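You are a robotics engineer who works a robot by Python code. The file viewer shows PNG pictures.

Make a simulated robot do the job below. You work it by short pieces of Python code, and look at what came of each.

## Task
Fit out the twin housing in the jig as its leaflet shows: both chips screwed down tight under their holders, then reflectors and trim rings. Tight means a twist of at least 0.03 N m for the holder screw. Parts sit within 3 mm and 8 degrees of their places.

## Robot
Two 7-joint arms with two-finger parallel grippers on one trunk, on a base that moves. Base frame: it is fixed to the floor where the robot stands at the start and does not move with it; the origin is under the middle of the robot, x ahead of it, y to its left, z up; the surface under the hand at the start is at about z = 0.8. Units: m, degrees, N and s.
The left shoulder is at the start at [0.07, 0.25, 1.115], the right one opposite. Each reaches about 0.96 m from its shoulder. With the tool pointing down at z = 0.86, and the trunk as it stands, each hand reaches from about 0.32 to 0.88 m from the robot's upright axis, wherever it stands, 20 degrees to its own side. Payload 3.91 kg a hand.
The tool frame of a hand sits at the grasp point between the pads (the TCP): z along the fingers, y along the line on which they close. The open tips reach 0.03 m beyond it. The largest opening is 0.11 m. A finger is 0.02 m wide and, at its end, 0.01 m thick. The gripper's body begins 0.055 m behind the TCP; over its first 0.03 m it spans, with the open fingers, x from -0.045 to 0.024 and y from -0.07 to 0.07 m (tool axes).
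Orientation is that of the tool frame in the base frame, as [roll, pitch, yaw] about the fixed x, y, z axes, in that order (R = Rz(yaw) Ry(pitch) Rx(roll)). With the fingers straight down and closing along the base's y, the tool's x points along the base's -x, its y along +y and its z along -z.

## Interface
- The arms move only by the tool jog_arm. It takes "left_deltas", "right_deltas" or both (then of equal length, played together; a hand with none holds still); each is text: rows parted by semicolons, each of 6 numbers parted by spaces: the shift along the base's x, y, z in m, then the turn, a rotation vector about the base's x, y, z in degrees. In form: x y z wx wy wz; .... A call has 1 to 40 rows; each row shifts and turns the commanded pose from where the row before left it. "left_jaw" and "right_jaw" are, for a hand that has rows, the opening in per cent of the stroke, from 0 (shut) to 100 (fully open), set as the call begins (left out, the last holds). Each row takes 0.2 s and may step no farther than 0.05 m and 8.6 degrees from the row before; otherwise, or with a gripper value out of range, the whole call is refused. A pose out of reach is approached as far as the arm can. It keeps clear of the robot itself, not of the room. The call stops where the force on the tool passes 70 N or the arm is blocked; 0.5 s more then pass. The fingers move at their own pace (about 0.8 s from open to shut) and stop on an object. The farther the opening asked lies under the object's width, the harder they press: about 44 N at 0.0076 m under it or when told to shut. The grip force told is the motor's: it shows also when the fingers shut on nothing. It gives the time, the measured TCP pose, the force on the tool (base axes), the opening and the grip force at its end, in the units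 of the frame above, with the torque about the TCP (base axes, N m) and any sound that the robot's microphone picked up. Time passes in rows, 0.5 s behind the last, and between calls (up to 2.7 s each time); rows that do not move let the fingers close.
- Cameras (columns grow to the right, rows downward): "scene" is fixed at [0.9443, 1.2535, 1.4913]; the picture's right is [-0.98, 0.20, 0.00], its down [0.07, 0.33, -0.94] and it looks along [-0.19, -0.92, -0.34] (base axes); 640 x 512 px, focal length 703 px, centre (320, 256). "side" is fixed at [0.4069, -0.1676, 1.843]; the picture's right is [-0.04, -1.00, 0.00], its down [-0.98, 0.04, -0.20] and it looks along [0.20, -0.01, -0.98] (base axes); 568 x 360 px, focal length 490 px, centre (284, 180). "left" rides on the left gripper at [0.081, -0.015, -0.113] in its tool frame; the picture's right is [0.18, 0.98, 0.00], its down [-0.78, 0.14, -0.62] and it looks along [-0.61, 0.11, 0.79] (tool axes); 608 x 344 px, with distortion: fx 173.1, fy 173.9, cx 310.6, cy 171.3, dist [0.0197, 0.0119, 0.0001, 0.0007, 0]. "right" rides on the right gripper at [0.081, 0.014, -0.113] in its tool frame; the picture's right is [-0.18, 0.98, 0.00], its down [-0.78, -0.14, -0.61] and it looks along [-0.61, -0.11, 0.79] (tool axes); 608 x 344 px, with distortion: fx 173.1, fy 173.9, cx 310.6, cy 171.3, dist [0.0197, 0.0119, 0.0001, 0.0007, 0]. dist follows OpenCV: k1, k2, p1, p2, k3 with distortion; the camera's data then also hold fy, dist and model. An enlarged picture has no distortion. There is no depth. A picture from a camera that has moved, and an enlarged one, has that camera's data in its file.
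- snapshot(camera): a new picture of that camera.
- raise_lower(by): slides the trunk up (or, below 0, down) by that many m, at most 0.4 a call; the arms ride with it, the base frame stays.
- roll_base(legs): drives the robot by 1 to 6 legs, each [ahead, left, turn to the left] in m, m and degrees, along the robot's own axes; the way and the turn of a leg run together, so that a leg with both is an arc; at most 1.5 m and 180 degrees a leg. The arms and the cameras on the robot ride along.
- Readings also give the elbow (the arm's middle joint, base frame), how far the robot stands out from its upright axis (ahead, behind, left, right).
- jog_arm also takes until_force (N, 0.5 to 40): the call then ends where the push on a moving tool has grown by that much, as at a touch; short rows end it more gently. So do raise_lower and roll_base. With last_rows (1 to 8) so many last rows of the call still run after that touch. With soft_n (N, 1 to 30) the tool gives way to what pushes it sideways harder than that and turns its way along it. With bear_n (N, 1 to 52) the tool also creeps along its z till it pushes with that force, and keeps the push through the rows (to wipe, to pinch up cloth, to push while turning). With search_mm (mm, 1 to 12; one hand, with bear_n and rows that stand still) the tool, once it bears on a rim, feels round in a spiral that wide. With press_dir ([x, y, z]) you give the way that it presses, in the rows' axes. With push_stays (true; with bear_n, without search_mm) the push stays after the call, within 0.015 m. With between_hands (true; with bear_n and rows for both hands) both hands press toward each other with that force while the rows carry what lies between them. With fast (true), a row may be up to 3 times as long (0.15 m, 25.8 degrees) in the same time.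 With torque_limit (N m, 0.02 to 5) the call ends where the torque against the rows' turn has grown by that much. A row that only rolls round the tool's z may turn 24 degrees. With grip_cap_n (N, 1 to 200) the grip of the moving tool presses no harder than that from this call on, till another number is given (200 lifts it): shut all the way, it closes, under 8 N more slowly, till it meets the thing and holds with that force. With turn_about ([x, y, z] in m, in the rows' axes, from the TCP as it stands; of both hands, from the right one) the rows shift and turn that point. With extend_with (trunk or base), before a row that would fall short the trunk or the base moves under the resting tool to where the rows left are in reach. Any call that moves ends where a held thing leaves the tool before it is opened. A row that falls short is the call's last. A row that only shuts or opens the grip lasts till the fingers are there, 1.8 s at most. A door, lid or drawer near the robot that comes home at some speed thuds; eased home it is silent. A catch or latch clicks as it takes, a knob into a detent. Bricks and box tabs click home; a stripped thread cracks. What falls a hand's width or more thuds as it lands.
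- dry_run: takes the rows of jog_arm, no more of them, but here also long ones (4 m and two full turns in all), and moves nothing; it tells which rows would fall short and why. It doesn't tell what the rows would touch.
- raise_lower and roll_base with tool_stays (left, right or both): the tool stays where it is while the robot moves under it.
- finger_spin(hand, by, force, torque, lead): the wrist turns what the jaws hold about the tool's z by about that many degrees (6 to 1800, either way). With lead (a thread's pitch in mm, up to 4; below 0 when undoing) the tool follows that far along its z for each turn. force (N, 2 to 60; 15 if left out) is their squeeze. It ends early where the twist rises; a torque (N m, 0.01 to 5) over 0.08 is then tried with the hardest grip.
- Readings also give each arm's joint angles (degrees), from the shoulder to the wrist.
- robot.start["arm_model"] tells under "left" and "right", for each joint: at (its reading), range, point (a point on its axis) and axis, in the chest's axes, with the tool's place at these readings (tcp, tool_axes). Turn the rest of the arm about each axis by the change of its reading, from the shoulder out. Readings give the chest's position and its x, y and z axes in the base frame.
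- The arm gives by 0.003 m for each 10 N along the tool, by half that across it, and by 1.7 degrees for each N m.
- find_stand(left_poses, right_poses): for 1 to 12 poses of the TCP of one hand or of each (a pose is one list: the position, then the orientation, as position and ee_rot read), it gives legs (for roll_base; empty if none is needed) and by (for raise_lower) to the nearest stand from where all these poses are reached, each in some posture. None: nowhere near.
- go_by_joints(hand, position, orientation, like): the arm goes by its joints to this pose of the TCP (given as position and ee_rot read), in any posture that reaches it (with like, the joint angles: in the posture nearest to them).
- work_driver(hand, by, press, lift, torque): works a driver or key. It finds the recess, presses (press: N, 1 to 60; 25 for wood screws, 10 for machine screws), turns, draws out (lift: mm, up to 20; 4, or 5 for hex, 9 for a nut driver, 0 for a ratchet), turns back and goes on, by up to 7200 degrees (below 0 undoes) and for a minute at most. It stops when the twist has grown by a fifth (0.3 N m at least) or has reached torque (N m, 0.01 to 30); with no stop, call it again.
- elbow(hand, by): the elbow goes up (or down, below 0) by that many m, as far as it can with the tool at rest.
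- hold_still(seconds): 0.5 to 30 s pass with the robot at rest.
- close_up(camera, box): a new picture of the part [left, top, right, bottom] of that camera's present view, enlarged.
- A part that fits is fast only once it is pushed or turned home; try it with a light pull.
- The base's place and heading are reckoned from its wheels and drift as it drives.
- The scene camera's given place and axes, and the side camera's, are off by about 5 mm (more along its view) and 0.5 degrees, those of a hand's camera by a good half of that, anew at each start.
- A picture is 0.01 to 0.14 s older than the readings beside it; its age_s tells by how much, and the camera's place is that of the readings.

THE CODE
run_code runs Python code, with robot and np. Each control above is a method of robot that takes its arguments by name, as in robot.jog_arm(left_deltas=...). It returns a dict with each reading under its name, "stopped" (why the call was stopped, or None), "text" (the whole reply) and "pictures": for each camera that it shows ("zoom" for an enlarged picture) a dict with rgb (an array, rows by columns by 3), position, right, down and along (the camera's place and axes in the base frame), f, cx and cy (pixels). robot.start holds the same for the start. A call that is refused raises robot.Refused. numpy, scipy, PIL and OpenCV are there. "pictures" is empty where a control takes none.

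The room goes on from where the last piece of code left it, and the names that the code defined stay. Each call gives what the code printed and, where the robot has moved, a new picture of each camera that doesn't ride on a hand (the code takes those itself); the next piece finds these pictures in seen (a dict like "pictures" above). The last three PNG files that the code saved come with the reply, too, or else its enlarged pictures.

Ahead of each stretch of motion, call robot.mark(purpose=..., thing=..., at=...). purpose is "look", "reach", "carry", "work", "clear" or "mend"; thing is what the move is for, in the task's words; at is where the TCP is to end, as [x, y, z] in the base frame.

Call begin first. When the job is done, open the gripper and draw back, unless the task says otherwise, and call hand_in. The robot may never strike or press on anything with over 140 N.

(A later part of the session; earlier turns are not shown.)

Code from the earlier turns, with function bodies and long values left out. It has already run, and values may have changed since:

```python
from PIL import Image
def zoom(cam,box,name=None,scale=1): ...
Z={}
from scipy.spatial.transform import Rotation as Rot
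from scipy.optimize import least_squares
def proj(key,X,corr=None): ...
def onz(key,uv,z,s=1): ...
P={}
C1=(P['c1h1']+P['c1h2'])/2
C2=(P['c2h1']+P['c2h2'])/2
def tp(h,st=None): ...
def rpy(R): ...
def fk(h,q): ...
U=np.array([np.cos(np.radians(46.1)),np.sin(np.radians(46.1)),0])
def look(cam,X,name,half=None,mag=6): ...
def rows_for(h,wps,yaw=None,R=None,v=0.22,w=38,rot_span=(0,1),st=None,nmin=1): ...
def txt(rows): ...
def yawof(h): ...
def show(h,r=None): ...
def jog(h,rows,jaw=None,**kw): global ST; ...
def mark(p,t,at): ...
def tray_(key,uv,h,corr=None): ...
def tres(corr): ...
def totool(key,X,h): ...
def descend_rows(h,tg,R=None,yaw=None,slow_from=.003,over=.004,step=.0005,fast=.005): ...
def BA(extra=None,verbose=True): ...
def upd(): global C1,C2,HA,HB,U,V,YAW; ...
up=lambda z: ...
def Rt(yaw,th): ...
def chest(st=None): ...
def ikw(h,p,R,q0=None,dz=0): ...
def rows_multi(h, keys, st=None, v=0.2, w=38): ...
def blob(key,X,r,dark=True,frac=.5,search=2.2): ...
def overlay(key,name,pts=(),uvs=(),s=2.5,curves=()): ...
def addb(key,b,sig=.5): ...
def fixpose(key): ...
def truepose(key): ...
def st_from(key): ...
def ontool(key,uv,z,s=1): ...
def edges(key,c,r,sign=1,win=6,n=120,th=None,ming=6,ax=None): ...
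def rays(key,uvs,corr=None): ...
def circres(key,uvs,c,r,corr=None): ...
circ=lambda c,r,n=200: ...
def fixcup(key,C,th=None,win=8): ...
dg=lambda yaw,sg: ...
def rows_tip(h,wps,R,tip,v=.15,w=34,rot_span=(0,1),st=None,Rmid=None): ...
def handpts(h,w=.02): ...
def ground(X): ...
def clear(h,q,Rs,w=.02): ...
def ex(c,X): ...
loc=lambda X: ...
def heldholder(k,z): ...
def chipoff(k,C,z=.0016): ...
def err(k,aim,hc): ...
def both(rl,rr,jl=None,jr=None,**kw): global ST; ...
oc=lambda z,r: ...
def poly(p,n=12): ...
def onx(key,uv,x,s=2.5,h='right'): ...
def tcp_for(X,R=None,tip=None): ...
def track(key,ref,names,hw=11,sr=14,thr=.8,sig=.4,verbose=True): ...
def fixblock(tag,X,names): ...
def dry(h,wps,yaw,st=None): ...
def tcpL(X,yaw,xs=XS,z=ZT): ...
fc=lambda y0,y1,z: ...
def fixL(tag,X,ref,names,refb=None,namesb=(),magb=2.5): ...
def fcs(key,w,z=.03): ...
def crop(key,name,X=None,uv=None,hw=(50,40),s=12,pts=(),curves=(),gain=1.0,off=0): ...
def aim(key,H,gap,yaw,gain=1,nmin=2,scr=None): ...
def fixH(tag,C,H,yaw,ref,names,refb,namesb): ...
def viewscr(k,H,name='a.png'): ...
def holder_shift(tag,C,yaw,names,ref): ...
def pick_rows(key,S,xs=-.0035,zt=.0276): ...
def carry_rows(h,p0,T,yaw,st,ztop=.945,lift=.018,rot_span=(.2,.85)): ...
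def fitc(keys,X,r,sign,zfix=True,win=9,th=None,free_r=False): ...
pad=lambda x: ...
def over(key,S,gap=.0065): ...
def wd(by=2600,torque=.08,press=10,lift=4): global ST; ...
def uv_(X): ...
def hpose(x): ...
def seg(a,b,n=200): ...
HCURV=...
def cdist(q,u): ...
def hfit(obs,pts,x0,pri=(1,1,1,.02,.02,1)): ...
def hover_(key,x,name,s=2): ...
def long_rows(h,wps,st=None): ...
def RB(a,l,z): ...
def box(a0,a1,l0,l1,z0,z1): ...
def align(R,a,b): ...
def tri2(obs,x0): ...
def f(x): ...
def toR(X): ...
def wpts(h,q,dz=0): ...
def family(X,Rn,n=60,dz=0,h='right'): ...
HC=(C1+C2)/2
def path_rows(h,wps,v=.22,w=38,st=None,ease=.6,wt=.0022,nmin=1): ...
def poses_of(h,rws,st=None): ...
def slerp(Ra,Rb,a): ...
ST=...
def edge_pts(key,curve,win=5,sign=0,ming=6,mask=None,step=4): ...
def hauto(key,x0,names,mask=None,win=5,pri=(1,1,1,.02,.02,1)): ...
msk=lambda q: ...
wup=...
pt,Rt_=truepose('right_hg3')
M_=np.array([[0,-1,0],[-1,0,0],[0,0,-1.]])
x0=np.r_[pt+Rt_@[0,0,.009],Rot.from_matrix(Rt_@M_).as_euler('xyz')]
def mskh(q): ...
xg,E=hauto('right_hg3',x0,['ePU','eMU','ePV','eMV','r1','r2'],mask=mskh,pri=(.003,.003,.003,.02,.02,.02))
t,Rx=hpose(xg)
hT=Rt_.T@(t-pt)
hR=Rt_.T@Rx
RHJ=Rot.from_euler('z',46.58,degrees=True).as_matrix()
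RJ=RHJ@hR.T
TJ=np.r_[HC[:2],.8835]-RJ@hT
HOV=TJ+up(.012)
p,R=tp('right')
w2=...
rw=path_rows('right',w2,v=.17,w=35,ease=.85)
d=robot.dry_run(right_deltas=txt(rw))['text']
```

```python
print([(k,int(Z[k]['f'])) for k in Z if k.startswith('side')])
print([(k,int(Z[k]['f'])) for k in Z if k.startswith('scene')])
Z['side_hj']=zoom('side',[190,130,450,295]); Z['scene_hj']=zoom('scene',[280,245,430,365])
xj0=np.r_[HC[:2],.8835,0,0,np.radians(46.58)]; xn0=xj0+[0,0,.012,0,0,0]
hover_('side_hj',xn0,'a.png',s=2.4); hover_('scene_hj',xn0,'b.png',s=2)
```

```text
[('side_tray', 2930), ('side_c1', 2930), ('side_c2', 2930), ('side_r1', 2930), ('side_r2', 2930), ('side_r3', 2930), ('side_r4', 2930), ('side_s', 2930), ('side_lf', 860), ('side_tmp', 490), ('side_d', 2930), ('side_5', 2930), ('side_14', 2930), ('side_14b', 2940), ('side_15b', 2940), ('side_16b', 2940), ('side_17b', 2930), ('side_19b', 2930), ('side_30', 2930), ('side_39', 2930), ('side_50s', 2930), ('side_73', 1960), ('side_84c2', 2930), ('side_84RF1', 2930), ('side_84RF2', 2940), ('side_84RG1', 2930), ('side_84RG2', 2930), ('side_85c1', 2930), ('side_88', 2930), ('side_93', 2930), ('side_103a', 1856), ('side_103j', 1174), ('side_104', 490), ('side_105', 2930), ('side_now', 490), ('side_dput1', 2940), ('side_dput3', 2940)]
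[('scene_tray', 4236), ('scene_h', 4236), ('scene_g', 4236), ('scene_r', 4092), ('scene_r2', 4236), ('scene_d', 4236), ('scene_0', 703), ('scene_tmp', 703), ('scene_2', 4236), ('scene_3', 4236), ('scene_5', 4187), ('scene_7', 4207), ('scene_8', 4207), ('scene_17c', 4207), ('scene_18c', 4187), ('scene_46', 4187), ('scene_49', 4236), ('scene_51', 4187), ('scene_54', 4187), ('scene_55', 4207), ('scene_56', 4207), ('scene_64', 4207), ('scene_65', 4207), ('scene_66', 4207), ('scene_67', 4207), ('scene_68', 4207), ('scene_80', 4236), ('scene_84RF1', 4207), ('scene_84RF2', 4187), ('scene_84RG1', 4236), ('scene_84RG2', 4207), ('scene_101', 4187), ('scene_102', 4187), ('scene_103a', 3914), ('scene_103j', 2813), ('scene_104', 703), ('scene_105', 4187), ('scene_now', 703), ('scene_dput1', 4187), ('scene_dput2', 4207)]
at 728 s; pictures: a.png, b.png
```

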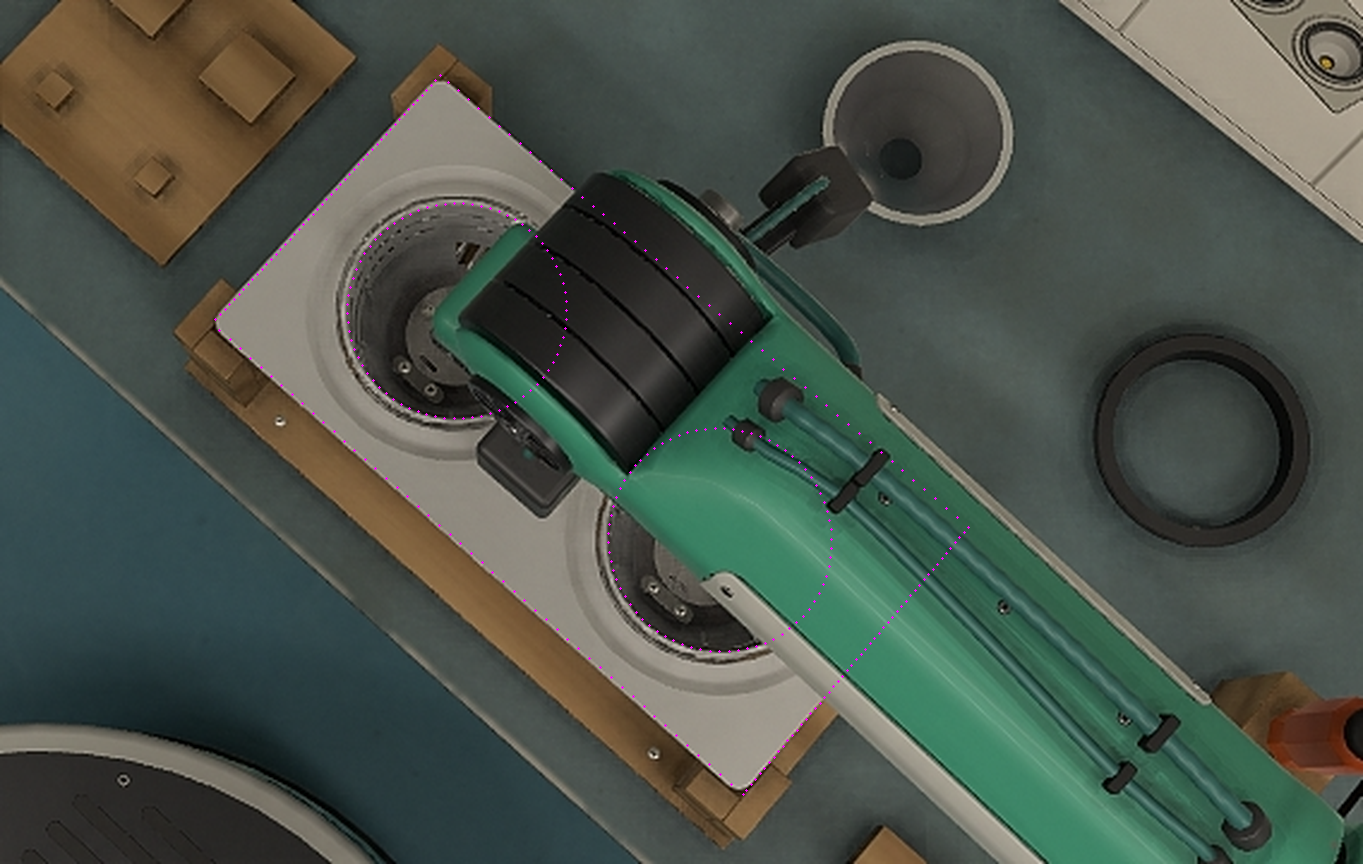

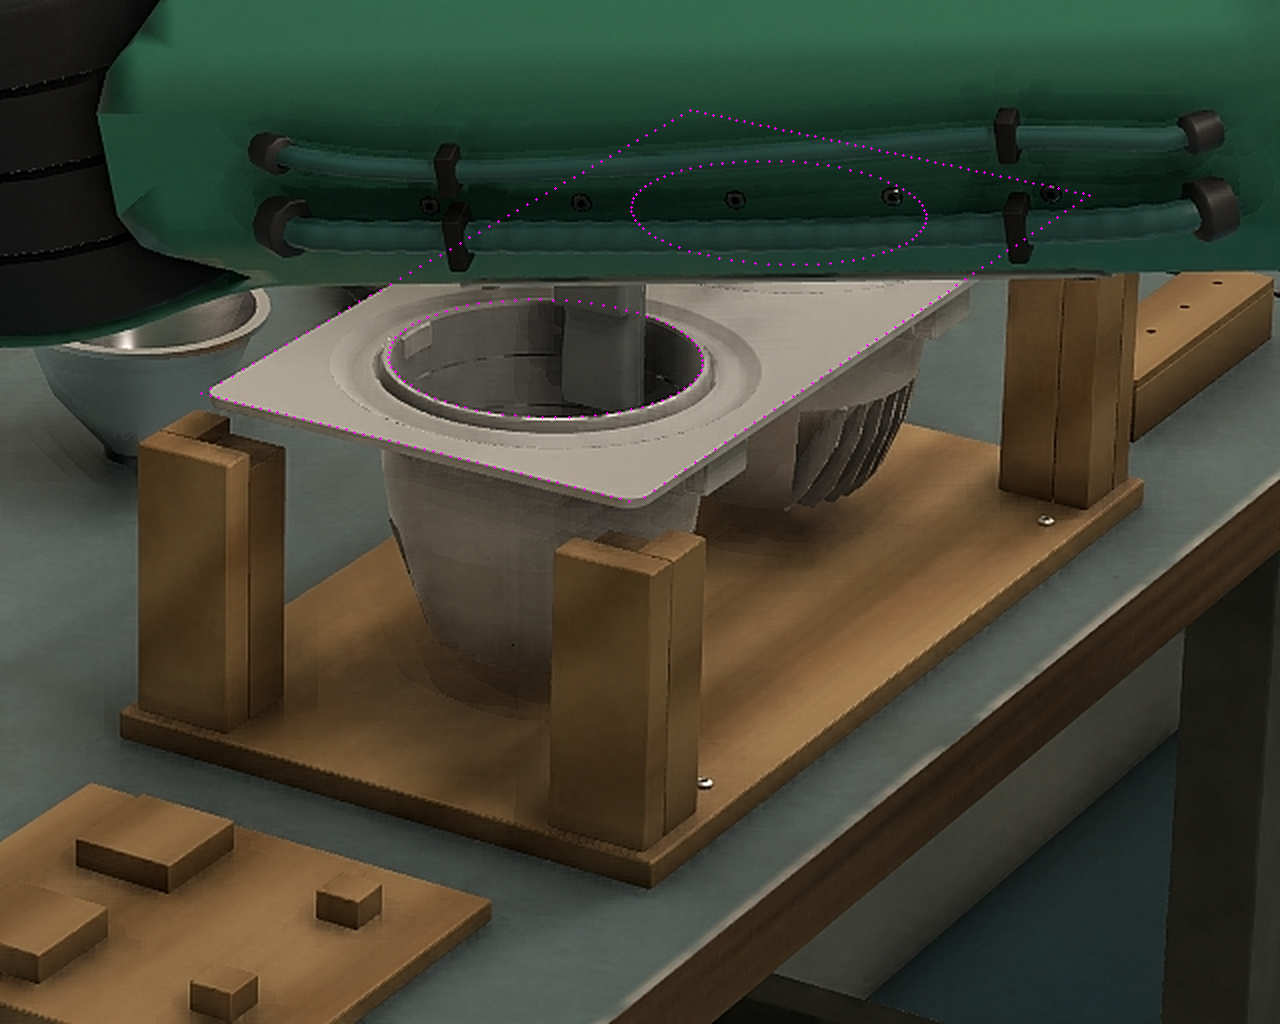

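```python
def hauto_multi(keys,x0,names,masks=None,win=4,pri=(.01,.01,.0005,.003,.003,.05),sign=0):
    x=x0.copy()
    for it in range(2):
        t,Rx=hpose(x); E={}
        for k in keys:
            g=Z[k]['rgb'].astype(float)
            for nme in names:
                c=HCURV[nme][12:-12]; e=edge_pts(k,t+c@Rx.T,win=win if it==0 else 2.5,step=2,ming=8)
                # keep only where the inner side is the pale plate
                keep=[]
                for uv in e:
                    X=onz(k,uv,t[2]); d=(t-X); nrm=Rx[:,0]*np.sign(d@Rx[:,0]) if nme[2]=='U' else Rx[:,1]*np.sign(d@Rx[:,1])
                    a=proj(k,X+nrm*.003).astype(int)
                    if 0<=a[0]<g.shape[1] and 0<=a[1]<g.shape[0]:
                        c_=g[a[1],a[0]]
                        if c_.min()>95 and c_.max()-c_.min()<28: keep.append(uv)
                E[k,nme]=np.array(keep)
        def f(y):
            t,Ry=hpose(y); r=[]
            for (k,nme),e in E.items():
                if len(e): q=proj(k,t+HCURV[nme]@Ry.T); r+=[cdist(q,uv) for uv in e]
            return np.r_[r,(y-x0)/np.array(pri)]
        o=least_squares(f,x,x_scale=[.001]*3+[.01]*3,loss='soft_l1',f_scale=.4); x=o.x
    print({k:len(v) for k,v in E.items() if len(v)},'med',np.median(np.abs(o.fun)).round(2),(x[:3]*1000).round(1),np.degrees(x[3:]).round(2)); return x,E
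EN=['ePU','eMU','ePV','eMV']
t,Rx=hpose(xn0)
ks=[look('side',t+Rx@[a,b,0],'hj%d'%i) for i,(a,b) in enumerate([(.11,-.05),(.11,.05),(-.11,.05)])]
kc=look('scene',t+Rx@[.09,0,0],'hj9')
xn,E=hauto_multi(ks,xn0,EN,pri=(.01,.01,.00003,.0001,.0001,.05))
xn2,E2=hauto_multi(ks+[kc],xn0,EN,pri=(.01,.01,.01,.003,.003,.05))
old=['side_c1','side_c2','side_84c2','side_85c1']
xo,Eo=hauto_multi(old,xj0,EN,pri=(.01,.01,.00003,.0001,.0001,.05))
xo2,Eo2=hauto_multi(old+['scene_h'],xj0,EN,pri=(.01,.01,.01,.003,.003,.05))
ims=[overlay(k,None,s=1.2,uvs=[u for (kk,_),v in E.items() if kk==k for u in v[::3]]) for k in ks]+[overlay(k,None,s=1.2,uvs=[u for (kk,_),v in Eo.items() if kk==k for u in v[::3]]) for k in old[:3]]
h_=min(i.shape[0] for i in ims); w_=min(i.shape[1] for i in ims)
Image.fromarray(np.vstack([np.hstack([i[:h_,:w_] for i in ims[j:j+2]]) for j in (0,2,4)])).save('a.png')
overlay('scene_h','b.png',s=2,uvs=[u for (kk,_),v in Eo2.items() if kk=='scene_h' for u in v[::2]]); overlay(kc,'c.png',s=2,uvs=[u for (kk,_),v in E2.items() if kk==kc for u in v[::2]])
```

```text
{('side_hj0', 'ePU'): 80, ('side_hj0', 'ePV'): 20, ('side_hj1', 'ePU'): 53, ('side_hj1', 'eMV'): 29, ('side_hj2', 'eMU'): 30, ('side_hj2', 'eMV'): 40} med 0.25 [ 540.9 -206.6  896.1] [-0.   -0.   46.45]
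{('side_hj0', 'ePU'): 80, ('side_hj0', 'ePV'): 20, ('side_hj1', 'ePU'): 53, ('side_hj1', 'eMV'): 29, ('side_hj2', 'eMU'): 30, ('side_hj2', 'eMV'): 40, ('scene_hj9', 'ePU'): 88, ('scene_hj9', 'ePV'): 30, ('scene_hj9', 'eMV'): 58} med 0.24 [ 541.  -206.6  895.7] [ 0.   -0.02 46.46]
{('side_c1', 'ePU'): 62, ('side_c1', 'ePV'): 33, ('side_c1', 'eMV'): 25, ('side_c2', 'eMU'): 57, ('side_c2', 'ePV'): 26, ('side_c2', 'eMV'): 29, ('side_84c2', 'eMU'): 62, ('side_84c2', 'ePV'): 23, ('side_84c2', 'eMV'): 35, ('side_85c1', 'ePU'): 52, ('side_85c1', 'ePV'): 28, ('side_85c1', 'eMV'): 30} med 0.27 [ 541.  -207.4  885.3] [-0.   0.  46.6]
{('side_c1', 'ePU'): 62, ('side_c1', 'ePV'): 34, ('side_c1', 'eMV'): 25, ('side_c2', 'eMU'): 57, ('side_c2', 'ePV'): 26, ('side_c2', 'eMV'): 29, ('side_84c2', 'eMU'): 62, ('side_84c2', 'ePV'): 23, ('side_84c2', 'eMV'): 35, ('side_85c1', 'ePU'): 52, ('side_85c1', 'ePV'): 27, ('side_85c1', 'eMV'): 30, ('scene_h', 'ePU'): 82, ('scene_h', 'eMU'): 55, ('scene_h', 'ePV'): 84, ('scene_h', 'eMV'): 76} med 0.53 [ 541.2 -207.4  883.1] [-0.23  0.01 46.5 ]
at 728 s; pictures: a.png, b.png, c.png
```

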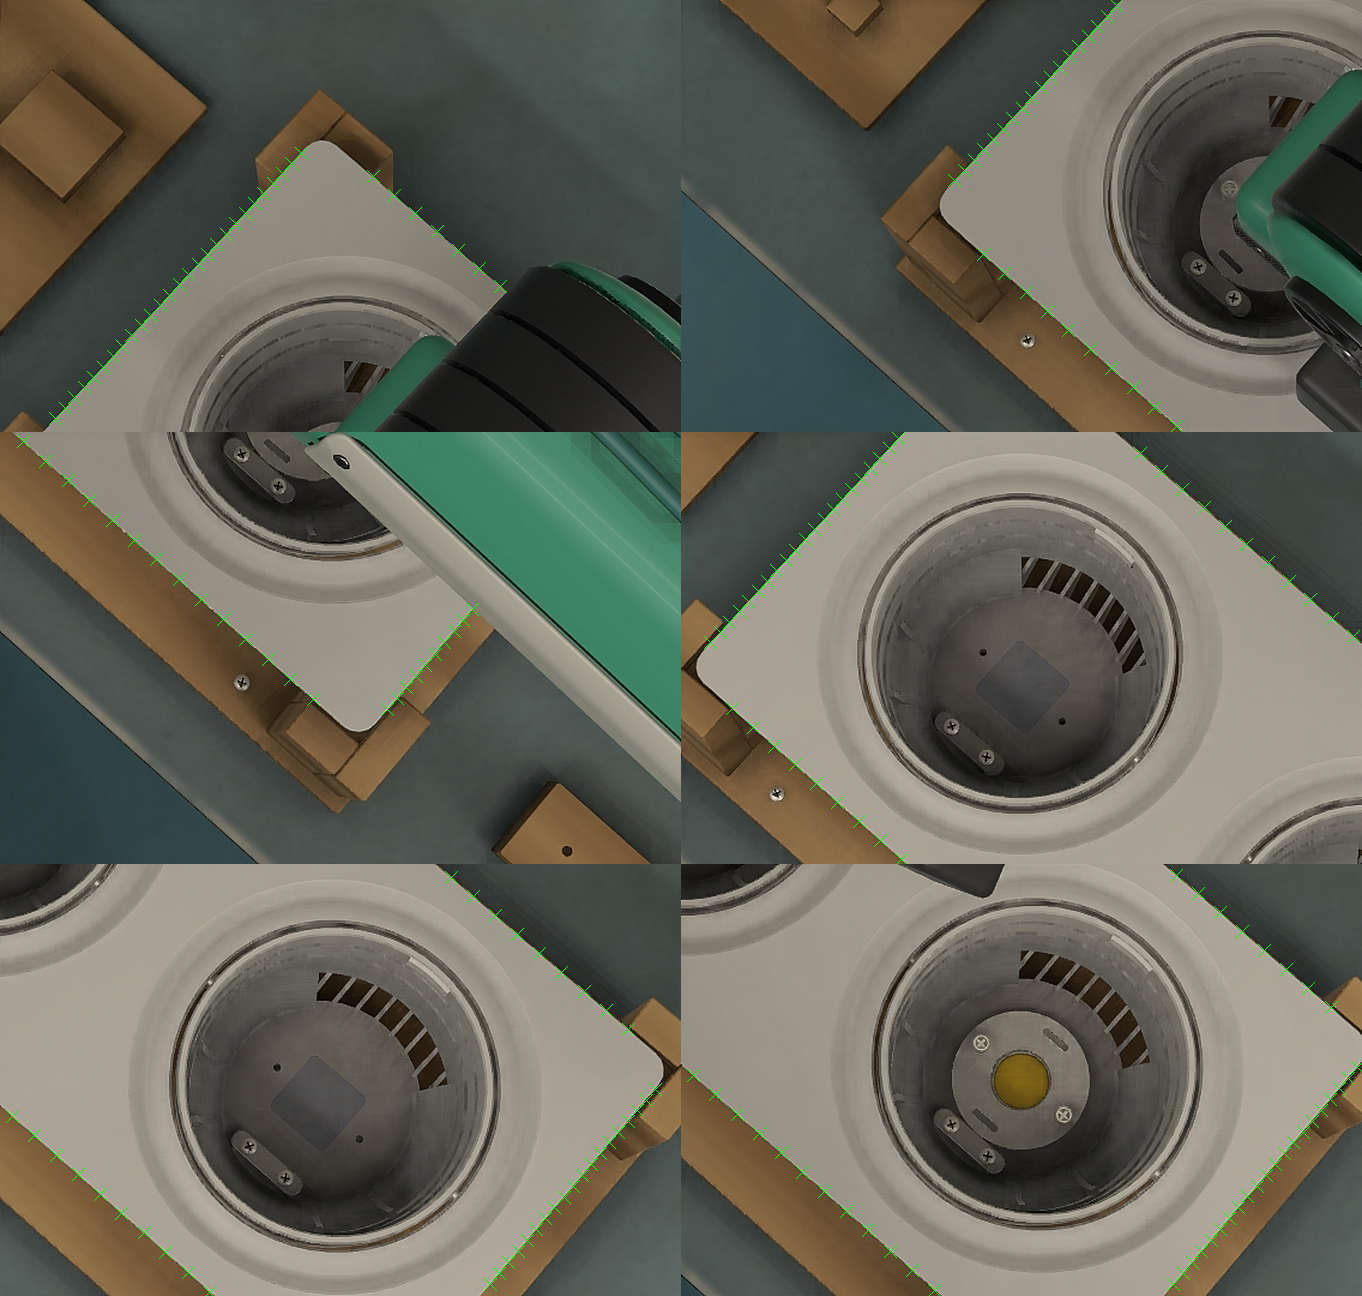

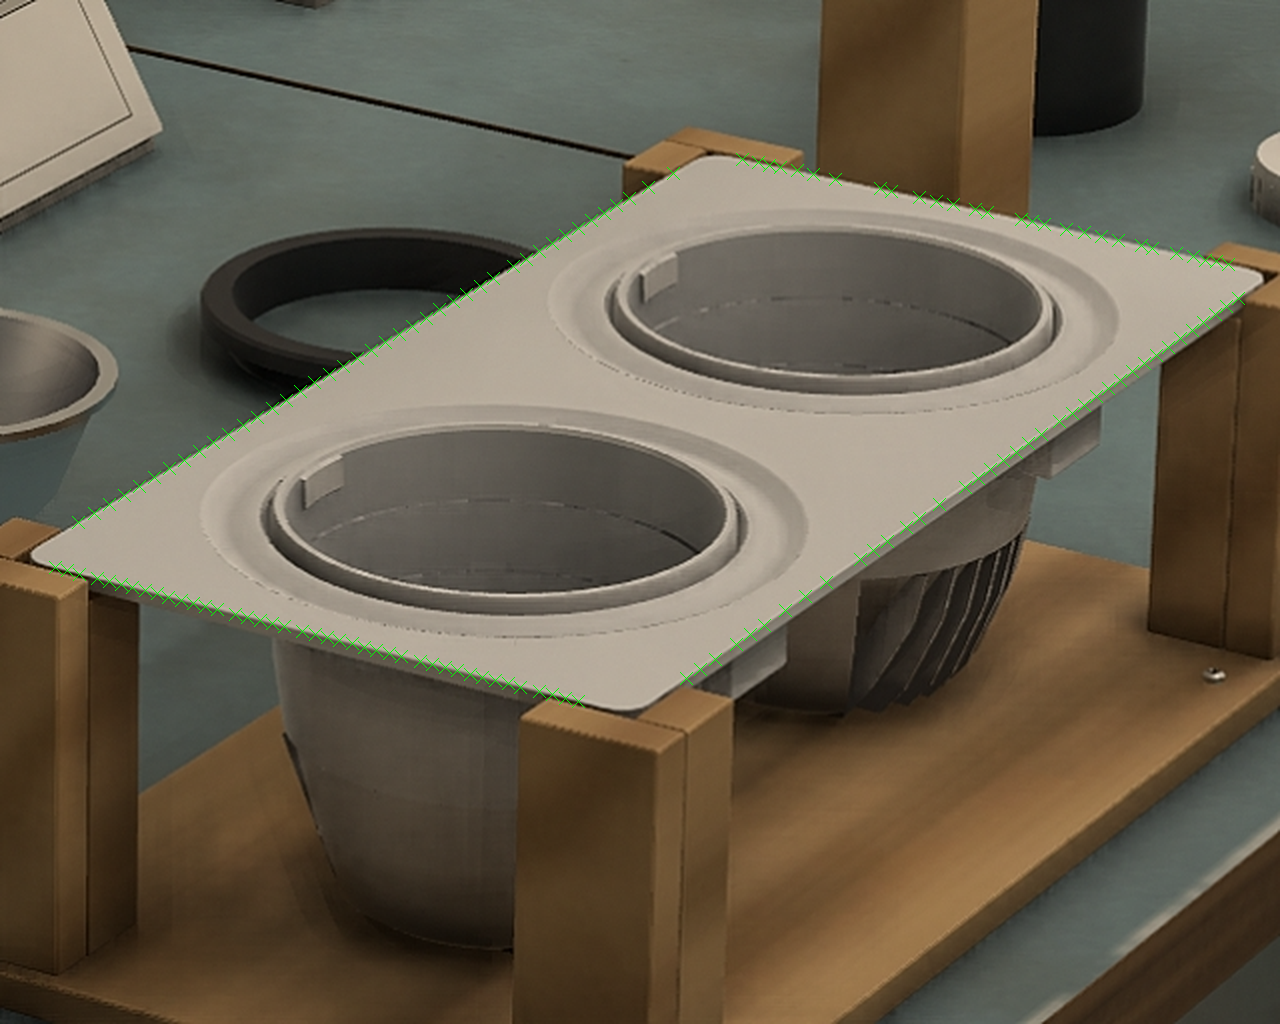

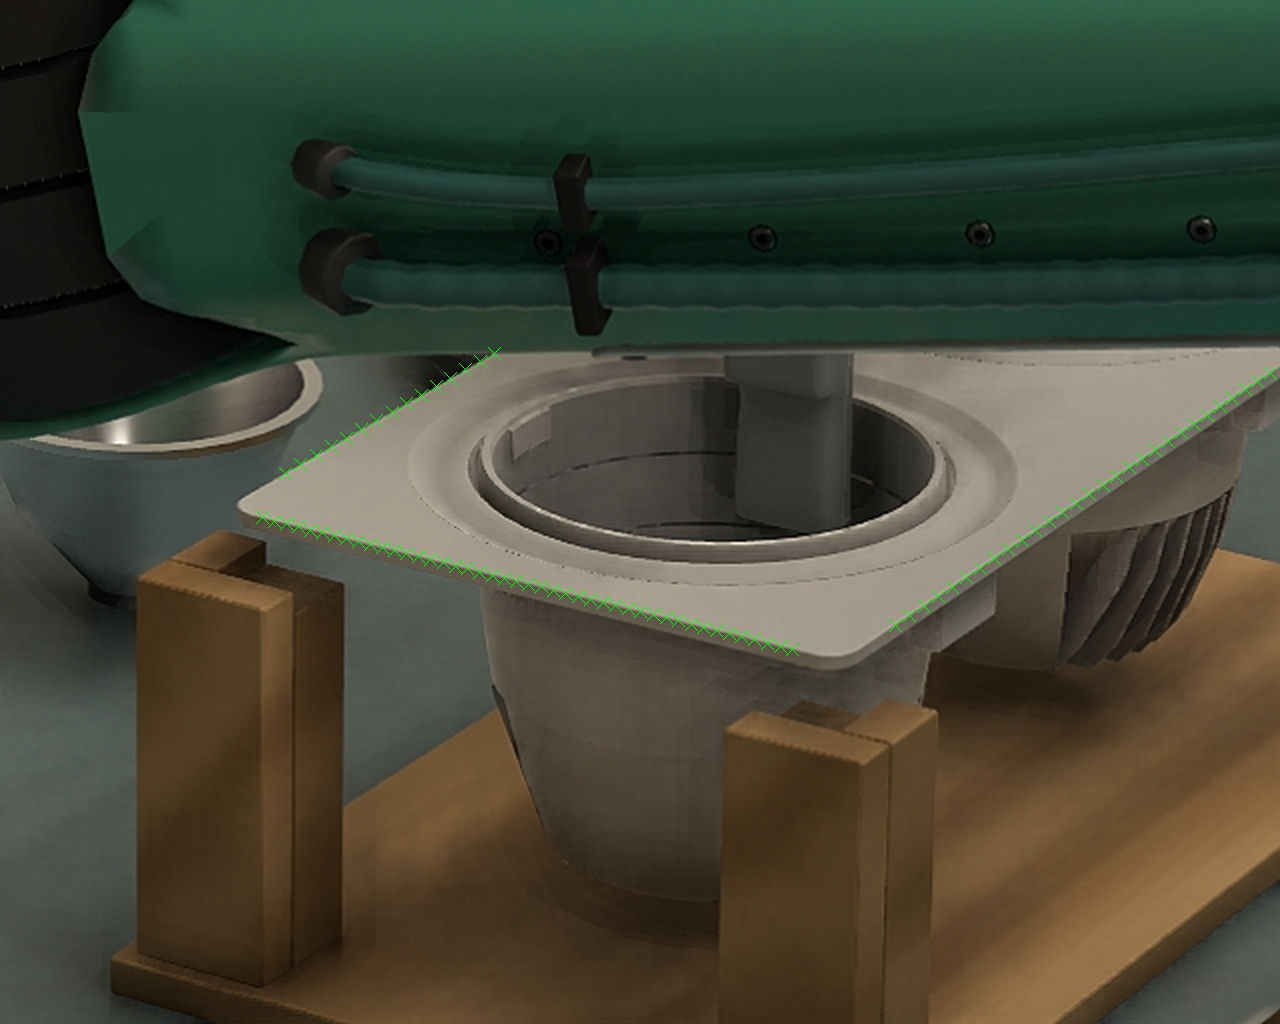

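```python
rws=np.array([[.0001,-.0004,-.002,0,0,.06],[.0001,-.0004,-.003,0,0,.06],[0,0,-.002,0,0,0]]+[[0,0,-.001,0,0,0]]*9)
r=jog('right',rws,until_force=5)
Z['side_hk']=zoom('side',[190,130,450,295])
ks=[look('side',t+Rx@[a,b,-.012],'hk%d'%i) for i,(a,b) in enumerate([(.11,-.05),(.11,.05),(-.11,.05)])]
kc=look('scene',t+Rx@[.09,0,-.012],'hk9')
xn2,E2=hauto_multi(ks+[kc],xj0,EN,pri=(.01,.01,.01,.003,.003,.05))
overlay(kc,'c.png',s=2); Z['right_hk']=robot.snapshot(camera='right')['pictures']['right']; overlay('right_hk','b.png',s=2.2)
ims=[overlay(k,None,s=1.2) for k in ks]; h_=min(i.shape[0] for i in ims); w_=min(i.shape[1] for i in ims)
Image.fromarray(np.vstack([np.hstack([ims[0][:h_,:w_],ims[1][:h_,:w_]]),np.hstack([ims[2][:h_,:w_],ims[2][:h_,:w_]*0])])).save('a.png')
```

```text
right t 731.6 p [0.5422, -0.2079, 0.8924] rot [179.9, 0.2, -43.6] yaw 136.4 F [-0.8, 0.4, -3.2] M [-0.02, 0.06, -0.03] w 0.0546 43.4 q [82.5, 17.0, -87.5, 105.6, 83.1, -92.3, -91.7] stopped: stopped in row 12 (right hand): the force on the tool changed by as much as was asked; the commanded pose now lies on the row's line, as far along as the tool got []
{('side_hk0', 'ePU'): 82, ('side_hk0', 'ePV'): 20, ('side_hk1', 'ePU'): 54, ('side_hk1', 'eMV'): 29, ('side_hk2', 'eMU'): 29, ('side_hk2', 'eMV'): 40, ('scene_hk9', 'ePU'): 88, ('scene_hk9', 'ePV'): 40, ('scene_hk9', 'eMV'): 59} med 0.24 [ 541.  -206.9  883.3] [-0.01  0.04 46.46]
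at 732 s; pictures: scene, side, c.png, b.png, a.png
```

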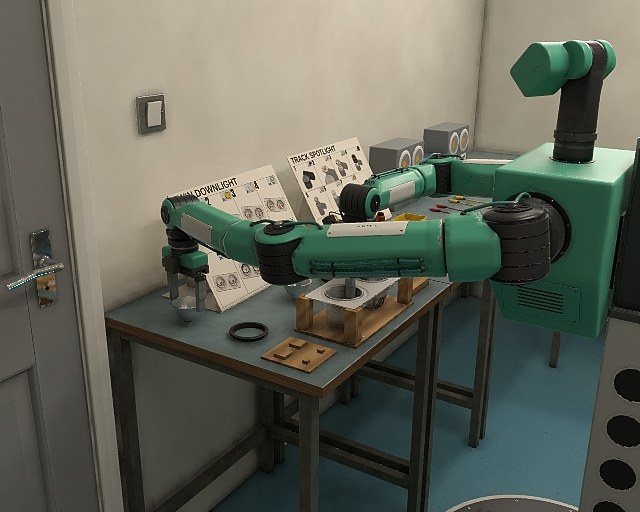

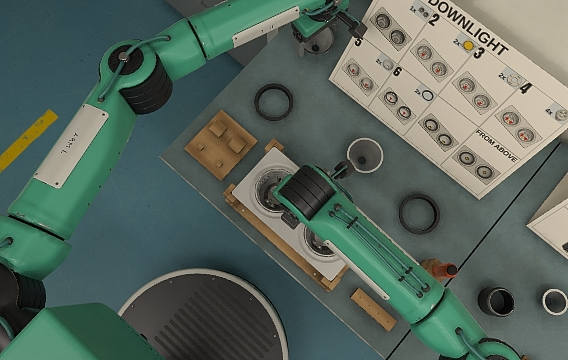

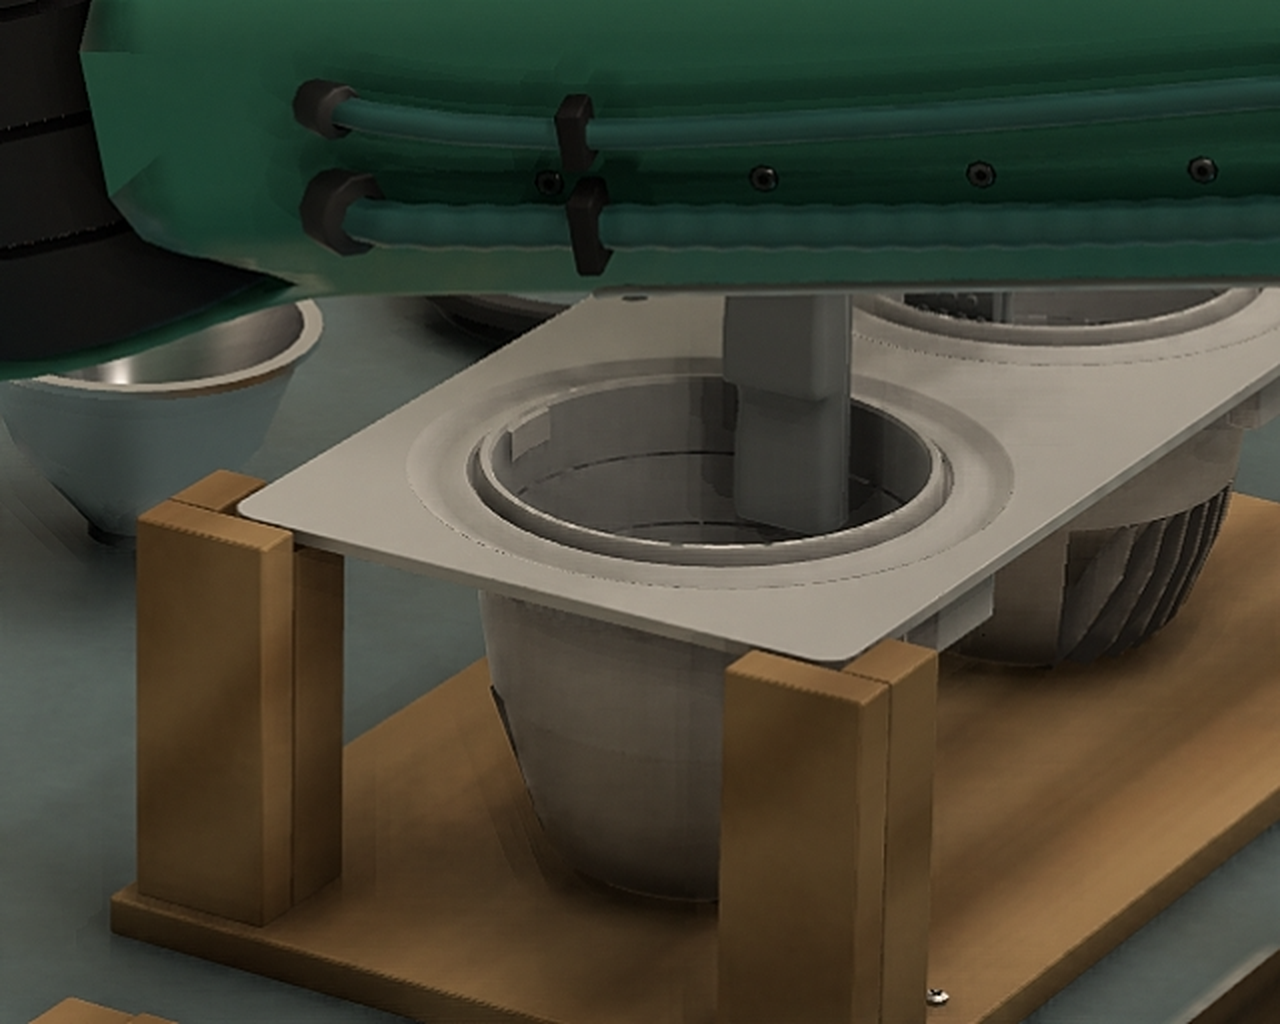

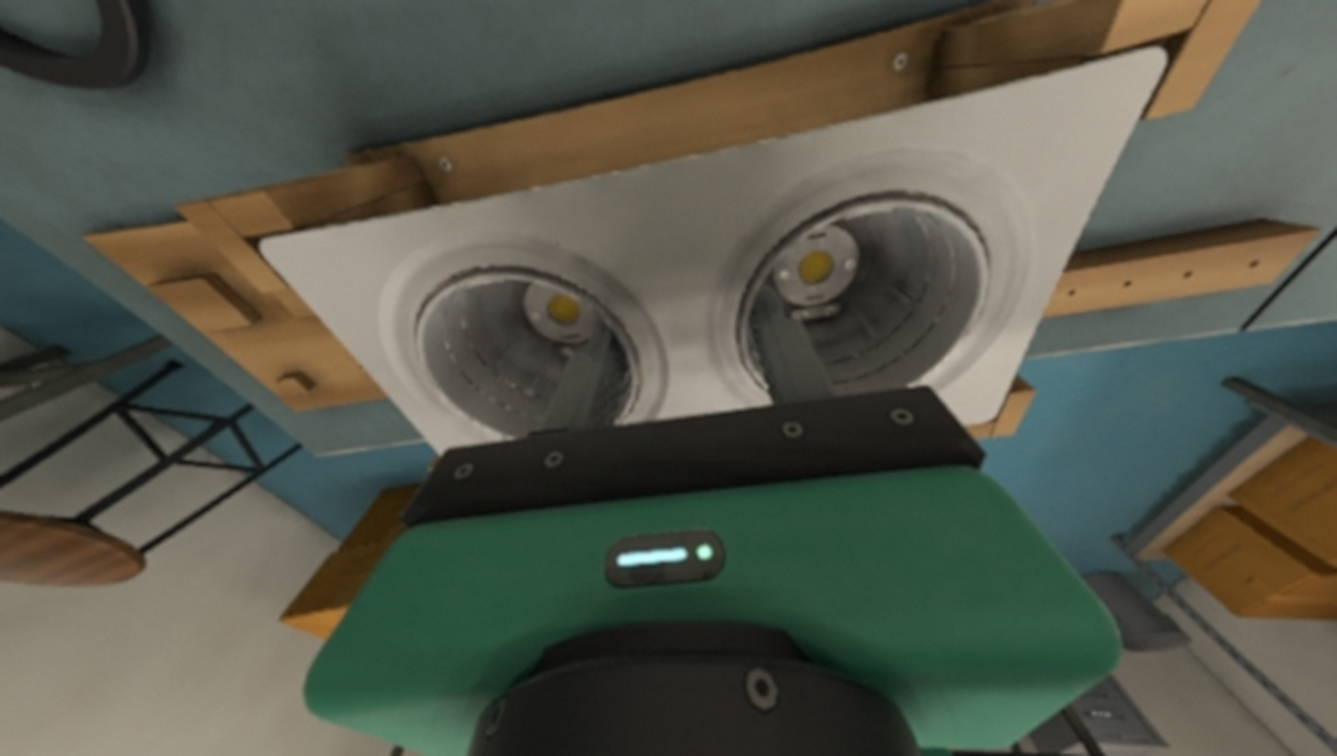

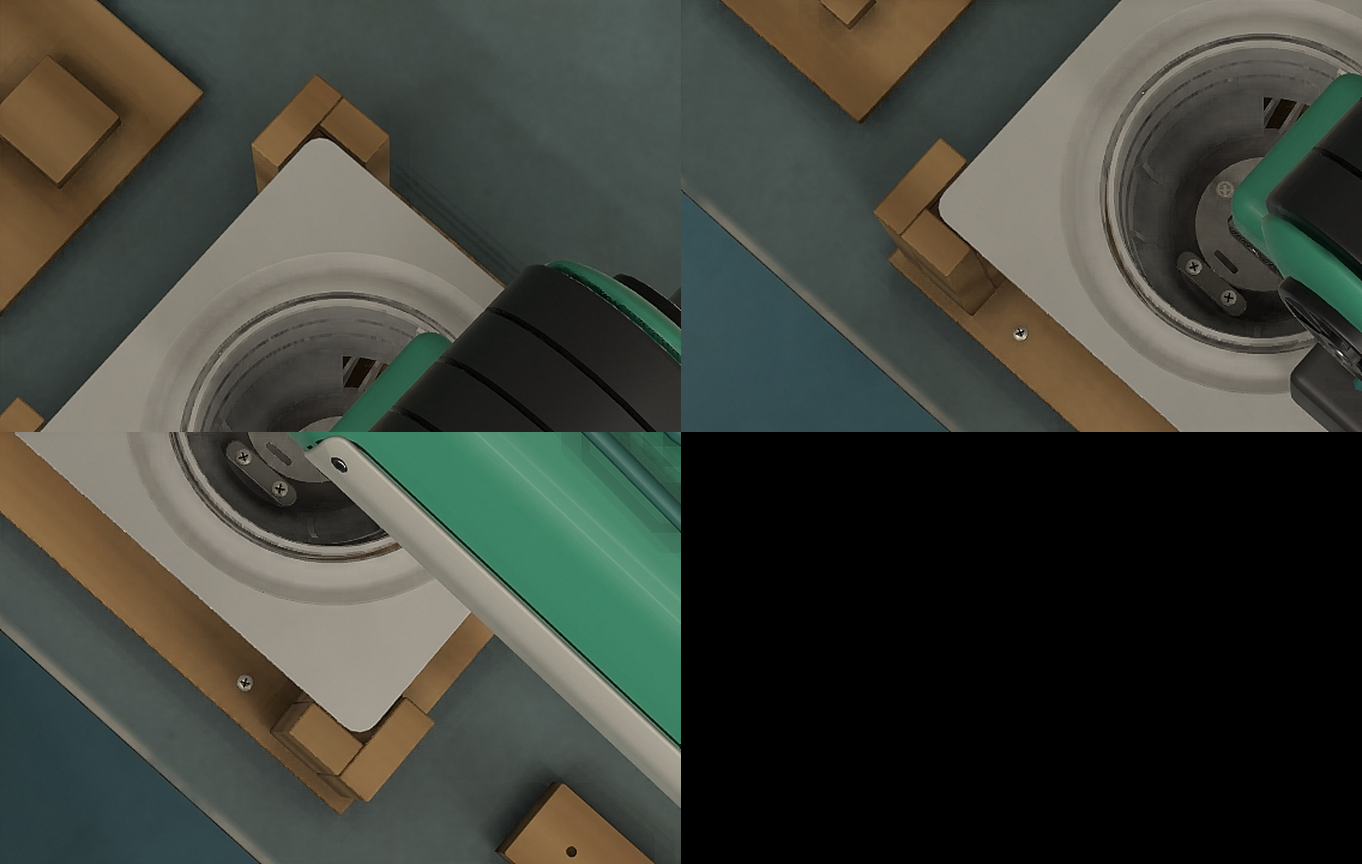

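```python
for k in Z:
    if k.startswith('right') and 'st' in Z[k]:
        s_=Z[k]['st']; print(k,int(Z[k]['f']),s_['right_position'],s_['right_ee_rot'],s_['right_grip_width'],s_['right_moment'],s_['right_force'])
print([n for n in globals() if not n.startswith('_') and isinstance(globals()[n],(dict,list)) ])
```

```text
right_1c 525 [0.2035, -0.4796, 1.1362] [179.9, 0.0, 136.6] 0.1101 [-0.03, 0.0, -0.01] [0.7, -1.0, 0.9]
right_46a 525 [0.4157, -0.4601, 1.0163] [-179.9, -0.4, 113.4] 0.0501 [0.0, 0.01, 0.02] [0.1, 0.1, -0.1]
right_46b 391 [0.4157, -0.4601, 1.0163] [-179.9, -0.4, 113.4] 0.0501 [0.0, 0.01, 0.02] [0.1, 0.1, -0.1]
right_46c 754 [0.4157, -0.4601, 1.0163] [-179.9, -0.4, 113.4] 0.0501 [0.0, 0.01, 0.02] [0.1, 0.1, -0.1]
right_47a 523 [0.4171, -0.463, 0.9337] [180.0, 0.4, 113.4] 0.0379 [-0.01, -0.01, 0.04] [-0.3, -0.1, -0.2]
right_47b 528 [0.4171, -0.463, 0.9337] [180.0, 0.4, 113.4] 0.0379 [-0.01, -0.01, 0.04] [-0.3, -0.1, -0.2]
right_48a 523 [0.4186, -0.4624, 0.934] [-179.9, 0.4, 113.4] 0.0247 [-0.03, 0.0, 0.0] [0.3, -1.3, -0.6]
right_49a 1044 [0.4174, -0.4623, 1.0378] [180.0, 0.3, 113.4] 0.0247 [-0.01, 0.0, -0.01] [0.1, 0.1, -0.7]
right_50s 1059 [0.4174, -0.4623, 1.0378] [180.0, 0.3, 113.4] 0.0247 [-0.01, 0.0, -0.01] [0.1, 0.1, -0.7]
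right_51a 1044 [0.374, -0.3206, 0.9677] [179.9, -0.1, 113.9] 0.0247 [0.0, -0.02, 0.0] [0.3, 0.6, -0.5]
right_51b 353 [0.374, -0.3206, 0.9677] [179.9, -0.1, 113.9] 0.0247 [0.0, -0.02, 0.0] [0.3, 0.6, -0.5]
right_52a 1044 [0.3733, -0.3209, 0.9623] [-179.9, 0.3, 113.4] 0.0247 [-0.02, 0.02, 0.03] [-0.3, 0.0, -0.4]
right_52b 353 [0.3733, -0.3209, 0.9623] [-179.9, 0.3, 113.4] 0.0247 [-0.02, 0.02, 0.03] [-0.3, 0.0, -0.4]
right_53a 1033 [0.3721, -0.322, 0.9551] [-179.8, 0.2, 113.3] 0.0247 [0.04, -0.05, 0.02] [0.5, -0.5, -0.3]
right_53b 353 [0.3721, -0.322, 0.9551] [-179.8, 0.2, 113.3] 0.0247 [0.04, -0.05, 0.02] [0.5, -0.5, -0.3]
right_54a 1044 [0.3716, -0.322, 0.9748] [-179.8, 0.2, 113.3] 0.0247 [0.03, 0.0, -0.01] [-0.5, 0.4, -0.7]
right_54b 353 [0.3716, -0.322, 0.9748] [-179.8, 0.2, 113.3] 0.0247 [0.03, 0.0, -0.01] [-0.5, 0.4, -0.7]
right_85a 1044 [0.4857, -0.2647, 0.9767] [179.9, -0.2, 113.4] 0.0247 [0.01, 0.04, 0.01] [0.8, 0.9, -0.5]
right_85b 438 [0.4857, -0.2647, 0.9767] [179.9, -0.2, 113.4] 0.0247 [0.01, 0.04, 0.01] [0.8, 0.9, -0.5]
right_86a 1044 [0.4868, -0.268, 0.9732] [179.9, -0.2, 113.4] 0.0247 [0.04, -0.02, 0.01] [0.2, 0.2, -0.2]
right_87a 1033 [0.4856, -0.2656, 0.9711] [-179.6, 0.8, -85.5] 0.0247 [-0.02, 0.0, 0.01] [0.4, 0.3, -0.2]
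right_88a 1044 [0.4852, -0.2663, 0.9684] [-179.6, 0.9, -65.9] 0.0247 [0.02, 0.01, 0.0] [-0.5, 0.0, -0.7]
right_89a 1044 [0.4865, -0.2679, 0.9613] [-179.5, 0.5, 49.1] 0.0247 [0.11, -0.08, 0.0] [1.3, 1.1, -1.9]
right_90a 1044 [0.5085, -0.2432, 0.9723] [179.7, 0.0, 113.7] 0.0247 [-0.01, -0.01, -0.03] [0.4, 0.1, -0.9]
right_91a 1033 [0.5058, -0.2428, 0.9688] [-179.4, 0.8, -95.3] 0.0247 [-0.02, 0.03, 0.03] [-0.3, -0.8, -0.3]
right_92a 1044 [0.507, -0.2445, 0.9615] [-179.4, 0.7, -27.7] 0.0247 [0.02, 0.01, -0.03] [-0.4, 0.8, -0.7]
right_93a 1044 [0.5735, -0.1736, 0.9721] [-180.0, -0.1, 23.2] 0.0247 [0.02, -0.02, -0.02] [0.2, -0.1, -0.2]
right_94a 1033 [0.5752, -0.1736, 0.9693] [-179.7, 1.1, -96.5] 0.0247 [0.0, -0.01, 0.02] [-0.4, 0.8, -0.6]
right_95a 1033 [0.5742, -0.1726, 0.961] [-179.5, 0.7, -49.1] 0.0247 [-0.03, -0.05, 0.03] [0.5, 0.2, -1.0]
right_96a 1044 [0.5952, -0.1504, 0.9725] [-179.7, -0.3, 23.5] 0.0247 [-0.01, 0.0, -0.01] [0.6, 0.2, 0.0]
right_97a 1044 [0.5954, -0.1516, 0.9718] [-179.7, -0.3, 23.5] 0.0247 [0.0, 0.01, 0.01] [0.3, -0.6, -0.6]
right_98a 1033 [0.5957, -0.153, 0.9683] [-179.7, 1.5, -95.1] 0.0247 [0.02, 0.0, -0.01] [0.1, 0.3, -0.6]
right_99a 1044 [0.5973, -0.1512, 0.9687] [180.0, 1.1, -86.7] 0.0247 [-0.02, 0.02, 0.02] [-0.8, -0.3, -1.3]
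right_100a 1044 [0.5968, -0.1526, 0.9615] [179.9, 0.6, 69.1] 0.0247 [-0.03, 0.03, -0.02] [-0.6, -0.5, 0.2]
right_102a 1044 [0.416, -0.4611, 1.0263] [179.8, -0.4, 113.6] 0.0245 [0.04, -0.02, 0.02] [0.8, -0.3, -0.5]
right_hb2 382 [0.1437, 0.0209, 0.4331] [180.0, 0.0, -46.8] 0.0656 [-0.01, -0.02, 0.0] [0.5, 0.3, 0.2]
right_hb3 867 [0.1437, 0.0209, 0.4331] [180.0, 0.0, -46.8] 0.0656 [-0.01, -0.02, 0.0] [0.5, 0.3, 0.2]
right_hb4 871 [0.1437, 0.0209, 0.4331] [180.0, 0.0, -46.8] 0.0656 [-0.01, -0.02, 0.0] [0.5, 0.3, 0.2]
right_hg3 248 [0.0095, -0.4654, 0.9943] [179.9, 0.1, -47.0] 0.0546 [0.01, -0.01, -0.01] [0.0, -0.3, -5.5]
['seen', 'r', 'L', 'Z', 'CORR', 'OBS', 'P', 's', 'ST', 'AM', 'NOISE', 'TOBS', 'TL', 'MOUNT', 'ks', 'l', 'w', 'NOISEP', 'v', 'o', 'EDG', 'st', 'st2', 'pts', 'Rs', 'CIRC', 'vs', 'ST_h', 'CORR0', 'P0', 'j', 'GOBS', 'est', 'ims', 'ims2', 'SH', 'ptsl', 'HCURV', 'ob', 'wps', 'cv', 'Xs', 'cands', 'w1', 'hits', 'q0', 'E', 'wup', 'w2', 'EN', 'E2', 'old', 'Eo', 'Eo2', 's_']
at 732 s; pictures: none, as the robot has not moved
```

```python
p,R=tp('right'); T1=p+up(.055)
mark('clear','twin housing',T1)
rw=np.r_[np.zeros((1,6)),rows_for('right',[T1],R=R,v=.1)]
r=jog('right',rw,jaw=.066)
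SC={'2m':C2-np.r_[U[:2],0]*.0156,'2p':C2+np.r_[U[:2],0]*.0156,'1m':C1-np.r_[U[:2],0]*.0156,'1p':C1+np.r_[U[:2],0]*.0156}
k1=look('right',C1+up(.004),'sc1'); k2=look('right',C2+up(.004),'sc2')
overlay(k1,'a.png',s=2.4); overlay(k2,'b.png',s=2.4)
k3=look('side',C1,'sc1'); overlay(k3,'c.png',s=2.4)
```

```text
right t 733.2 p [0.5425, -0.2084, 0.9472] rot [179.9, 0.2, -43.6] yaw 136.4 F [0.1, -0.7, 0.5] M [0.0, 0.02, -0.05] w 0.0656 0.0 q [86.3, 16.8, -83.6, 105.9, 88.1, -96.2, -91.2] stopped: None []
at 733 s; pictures: scene, side, a.png, b.png, c.png
```

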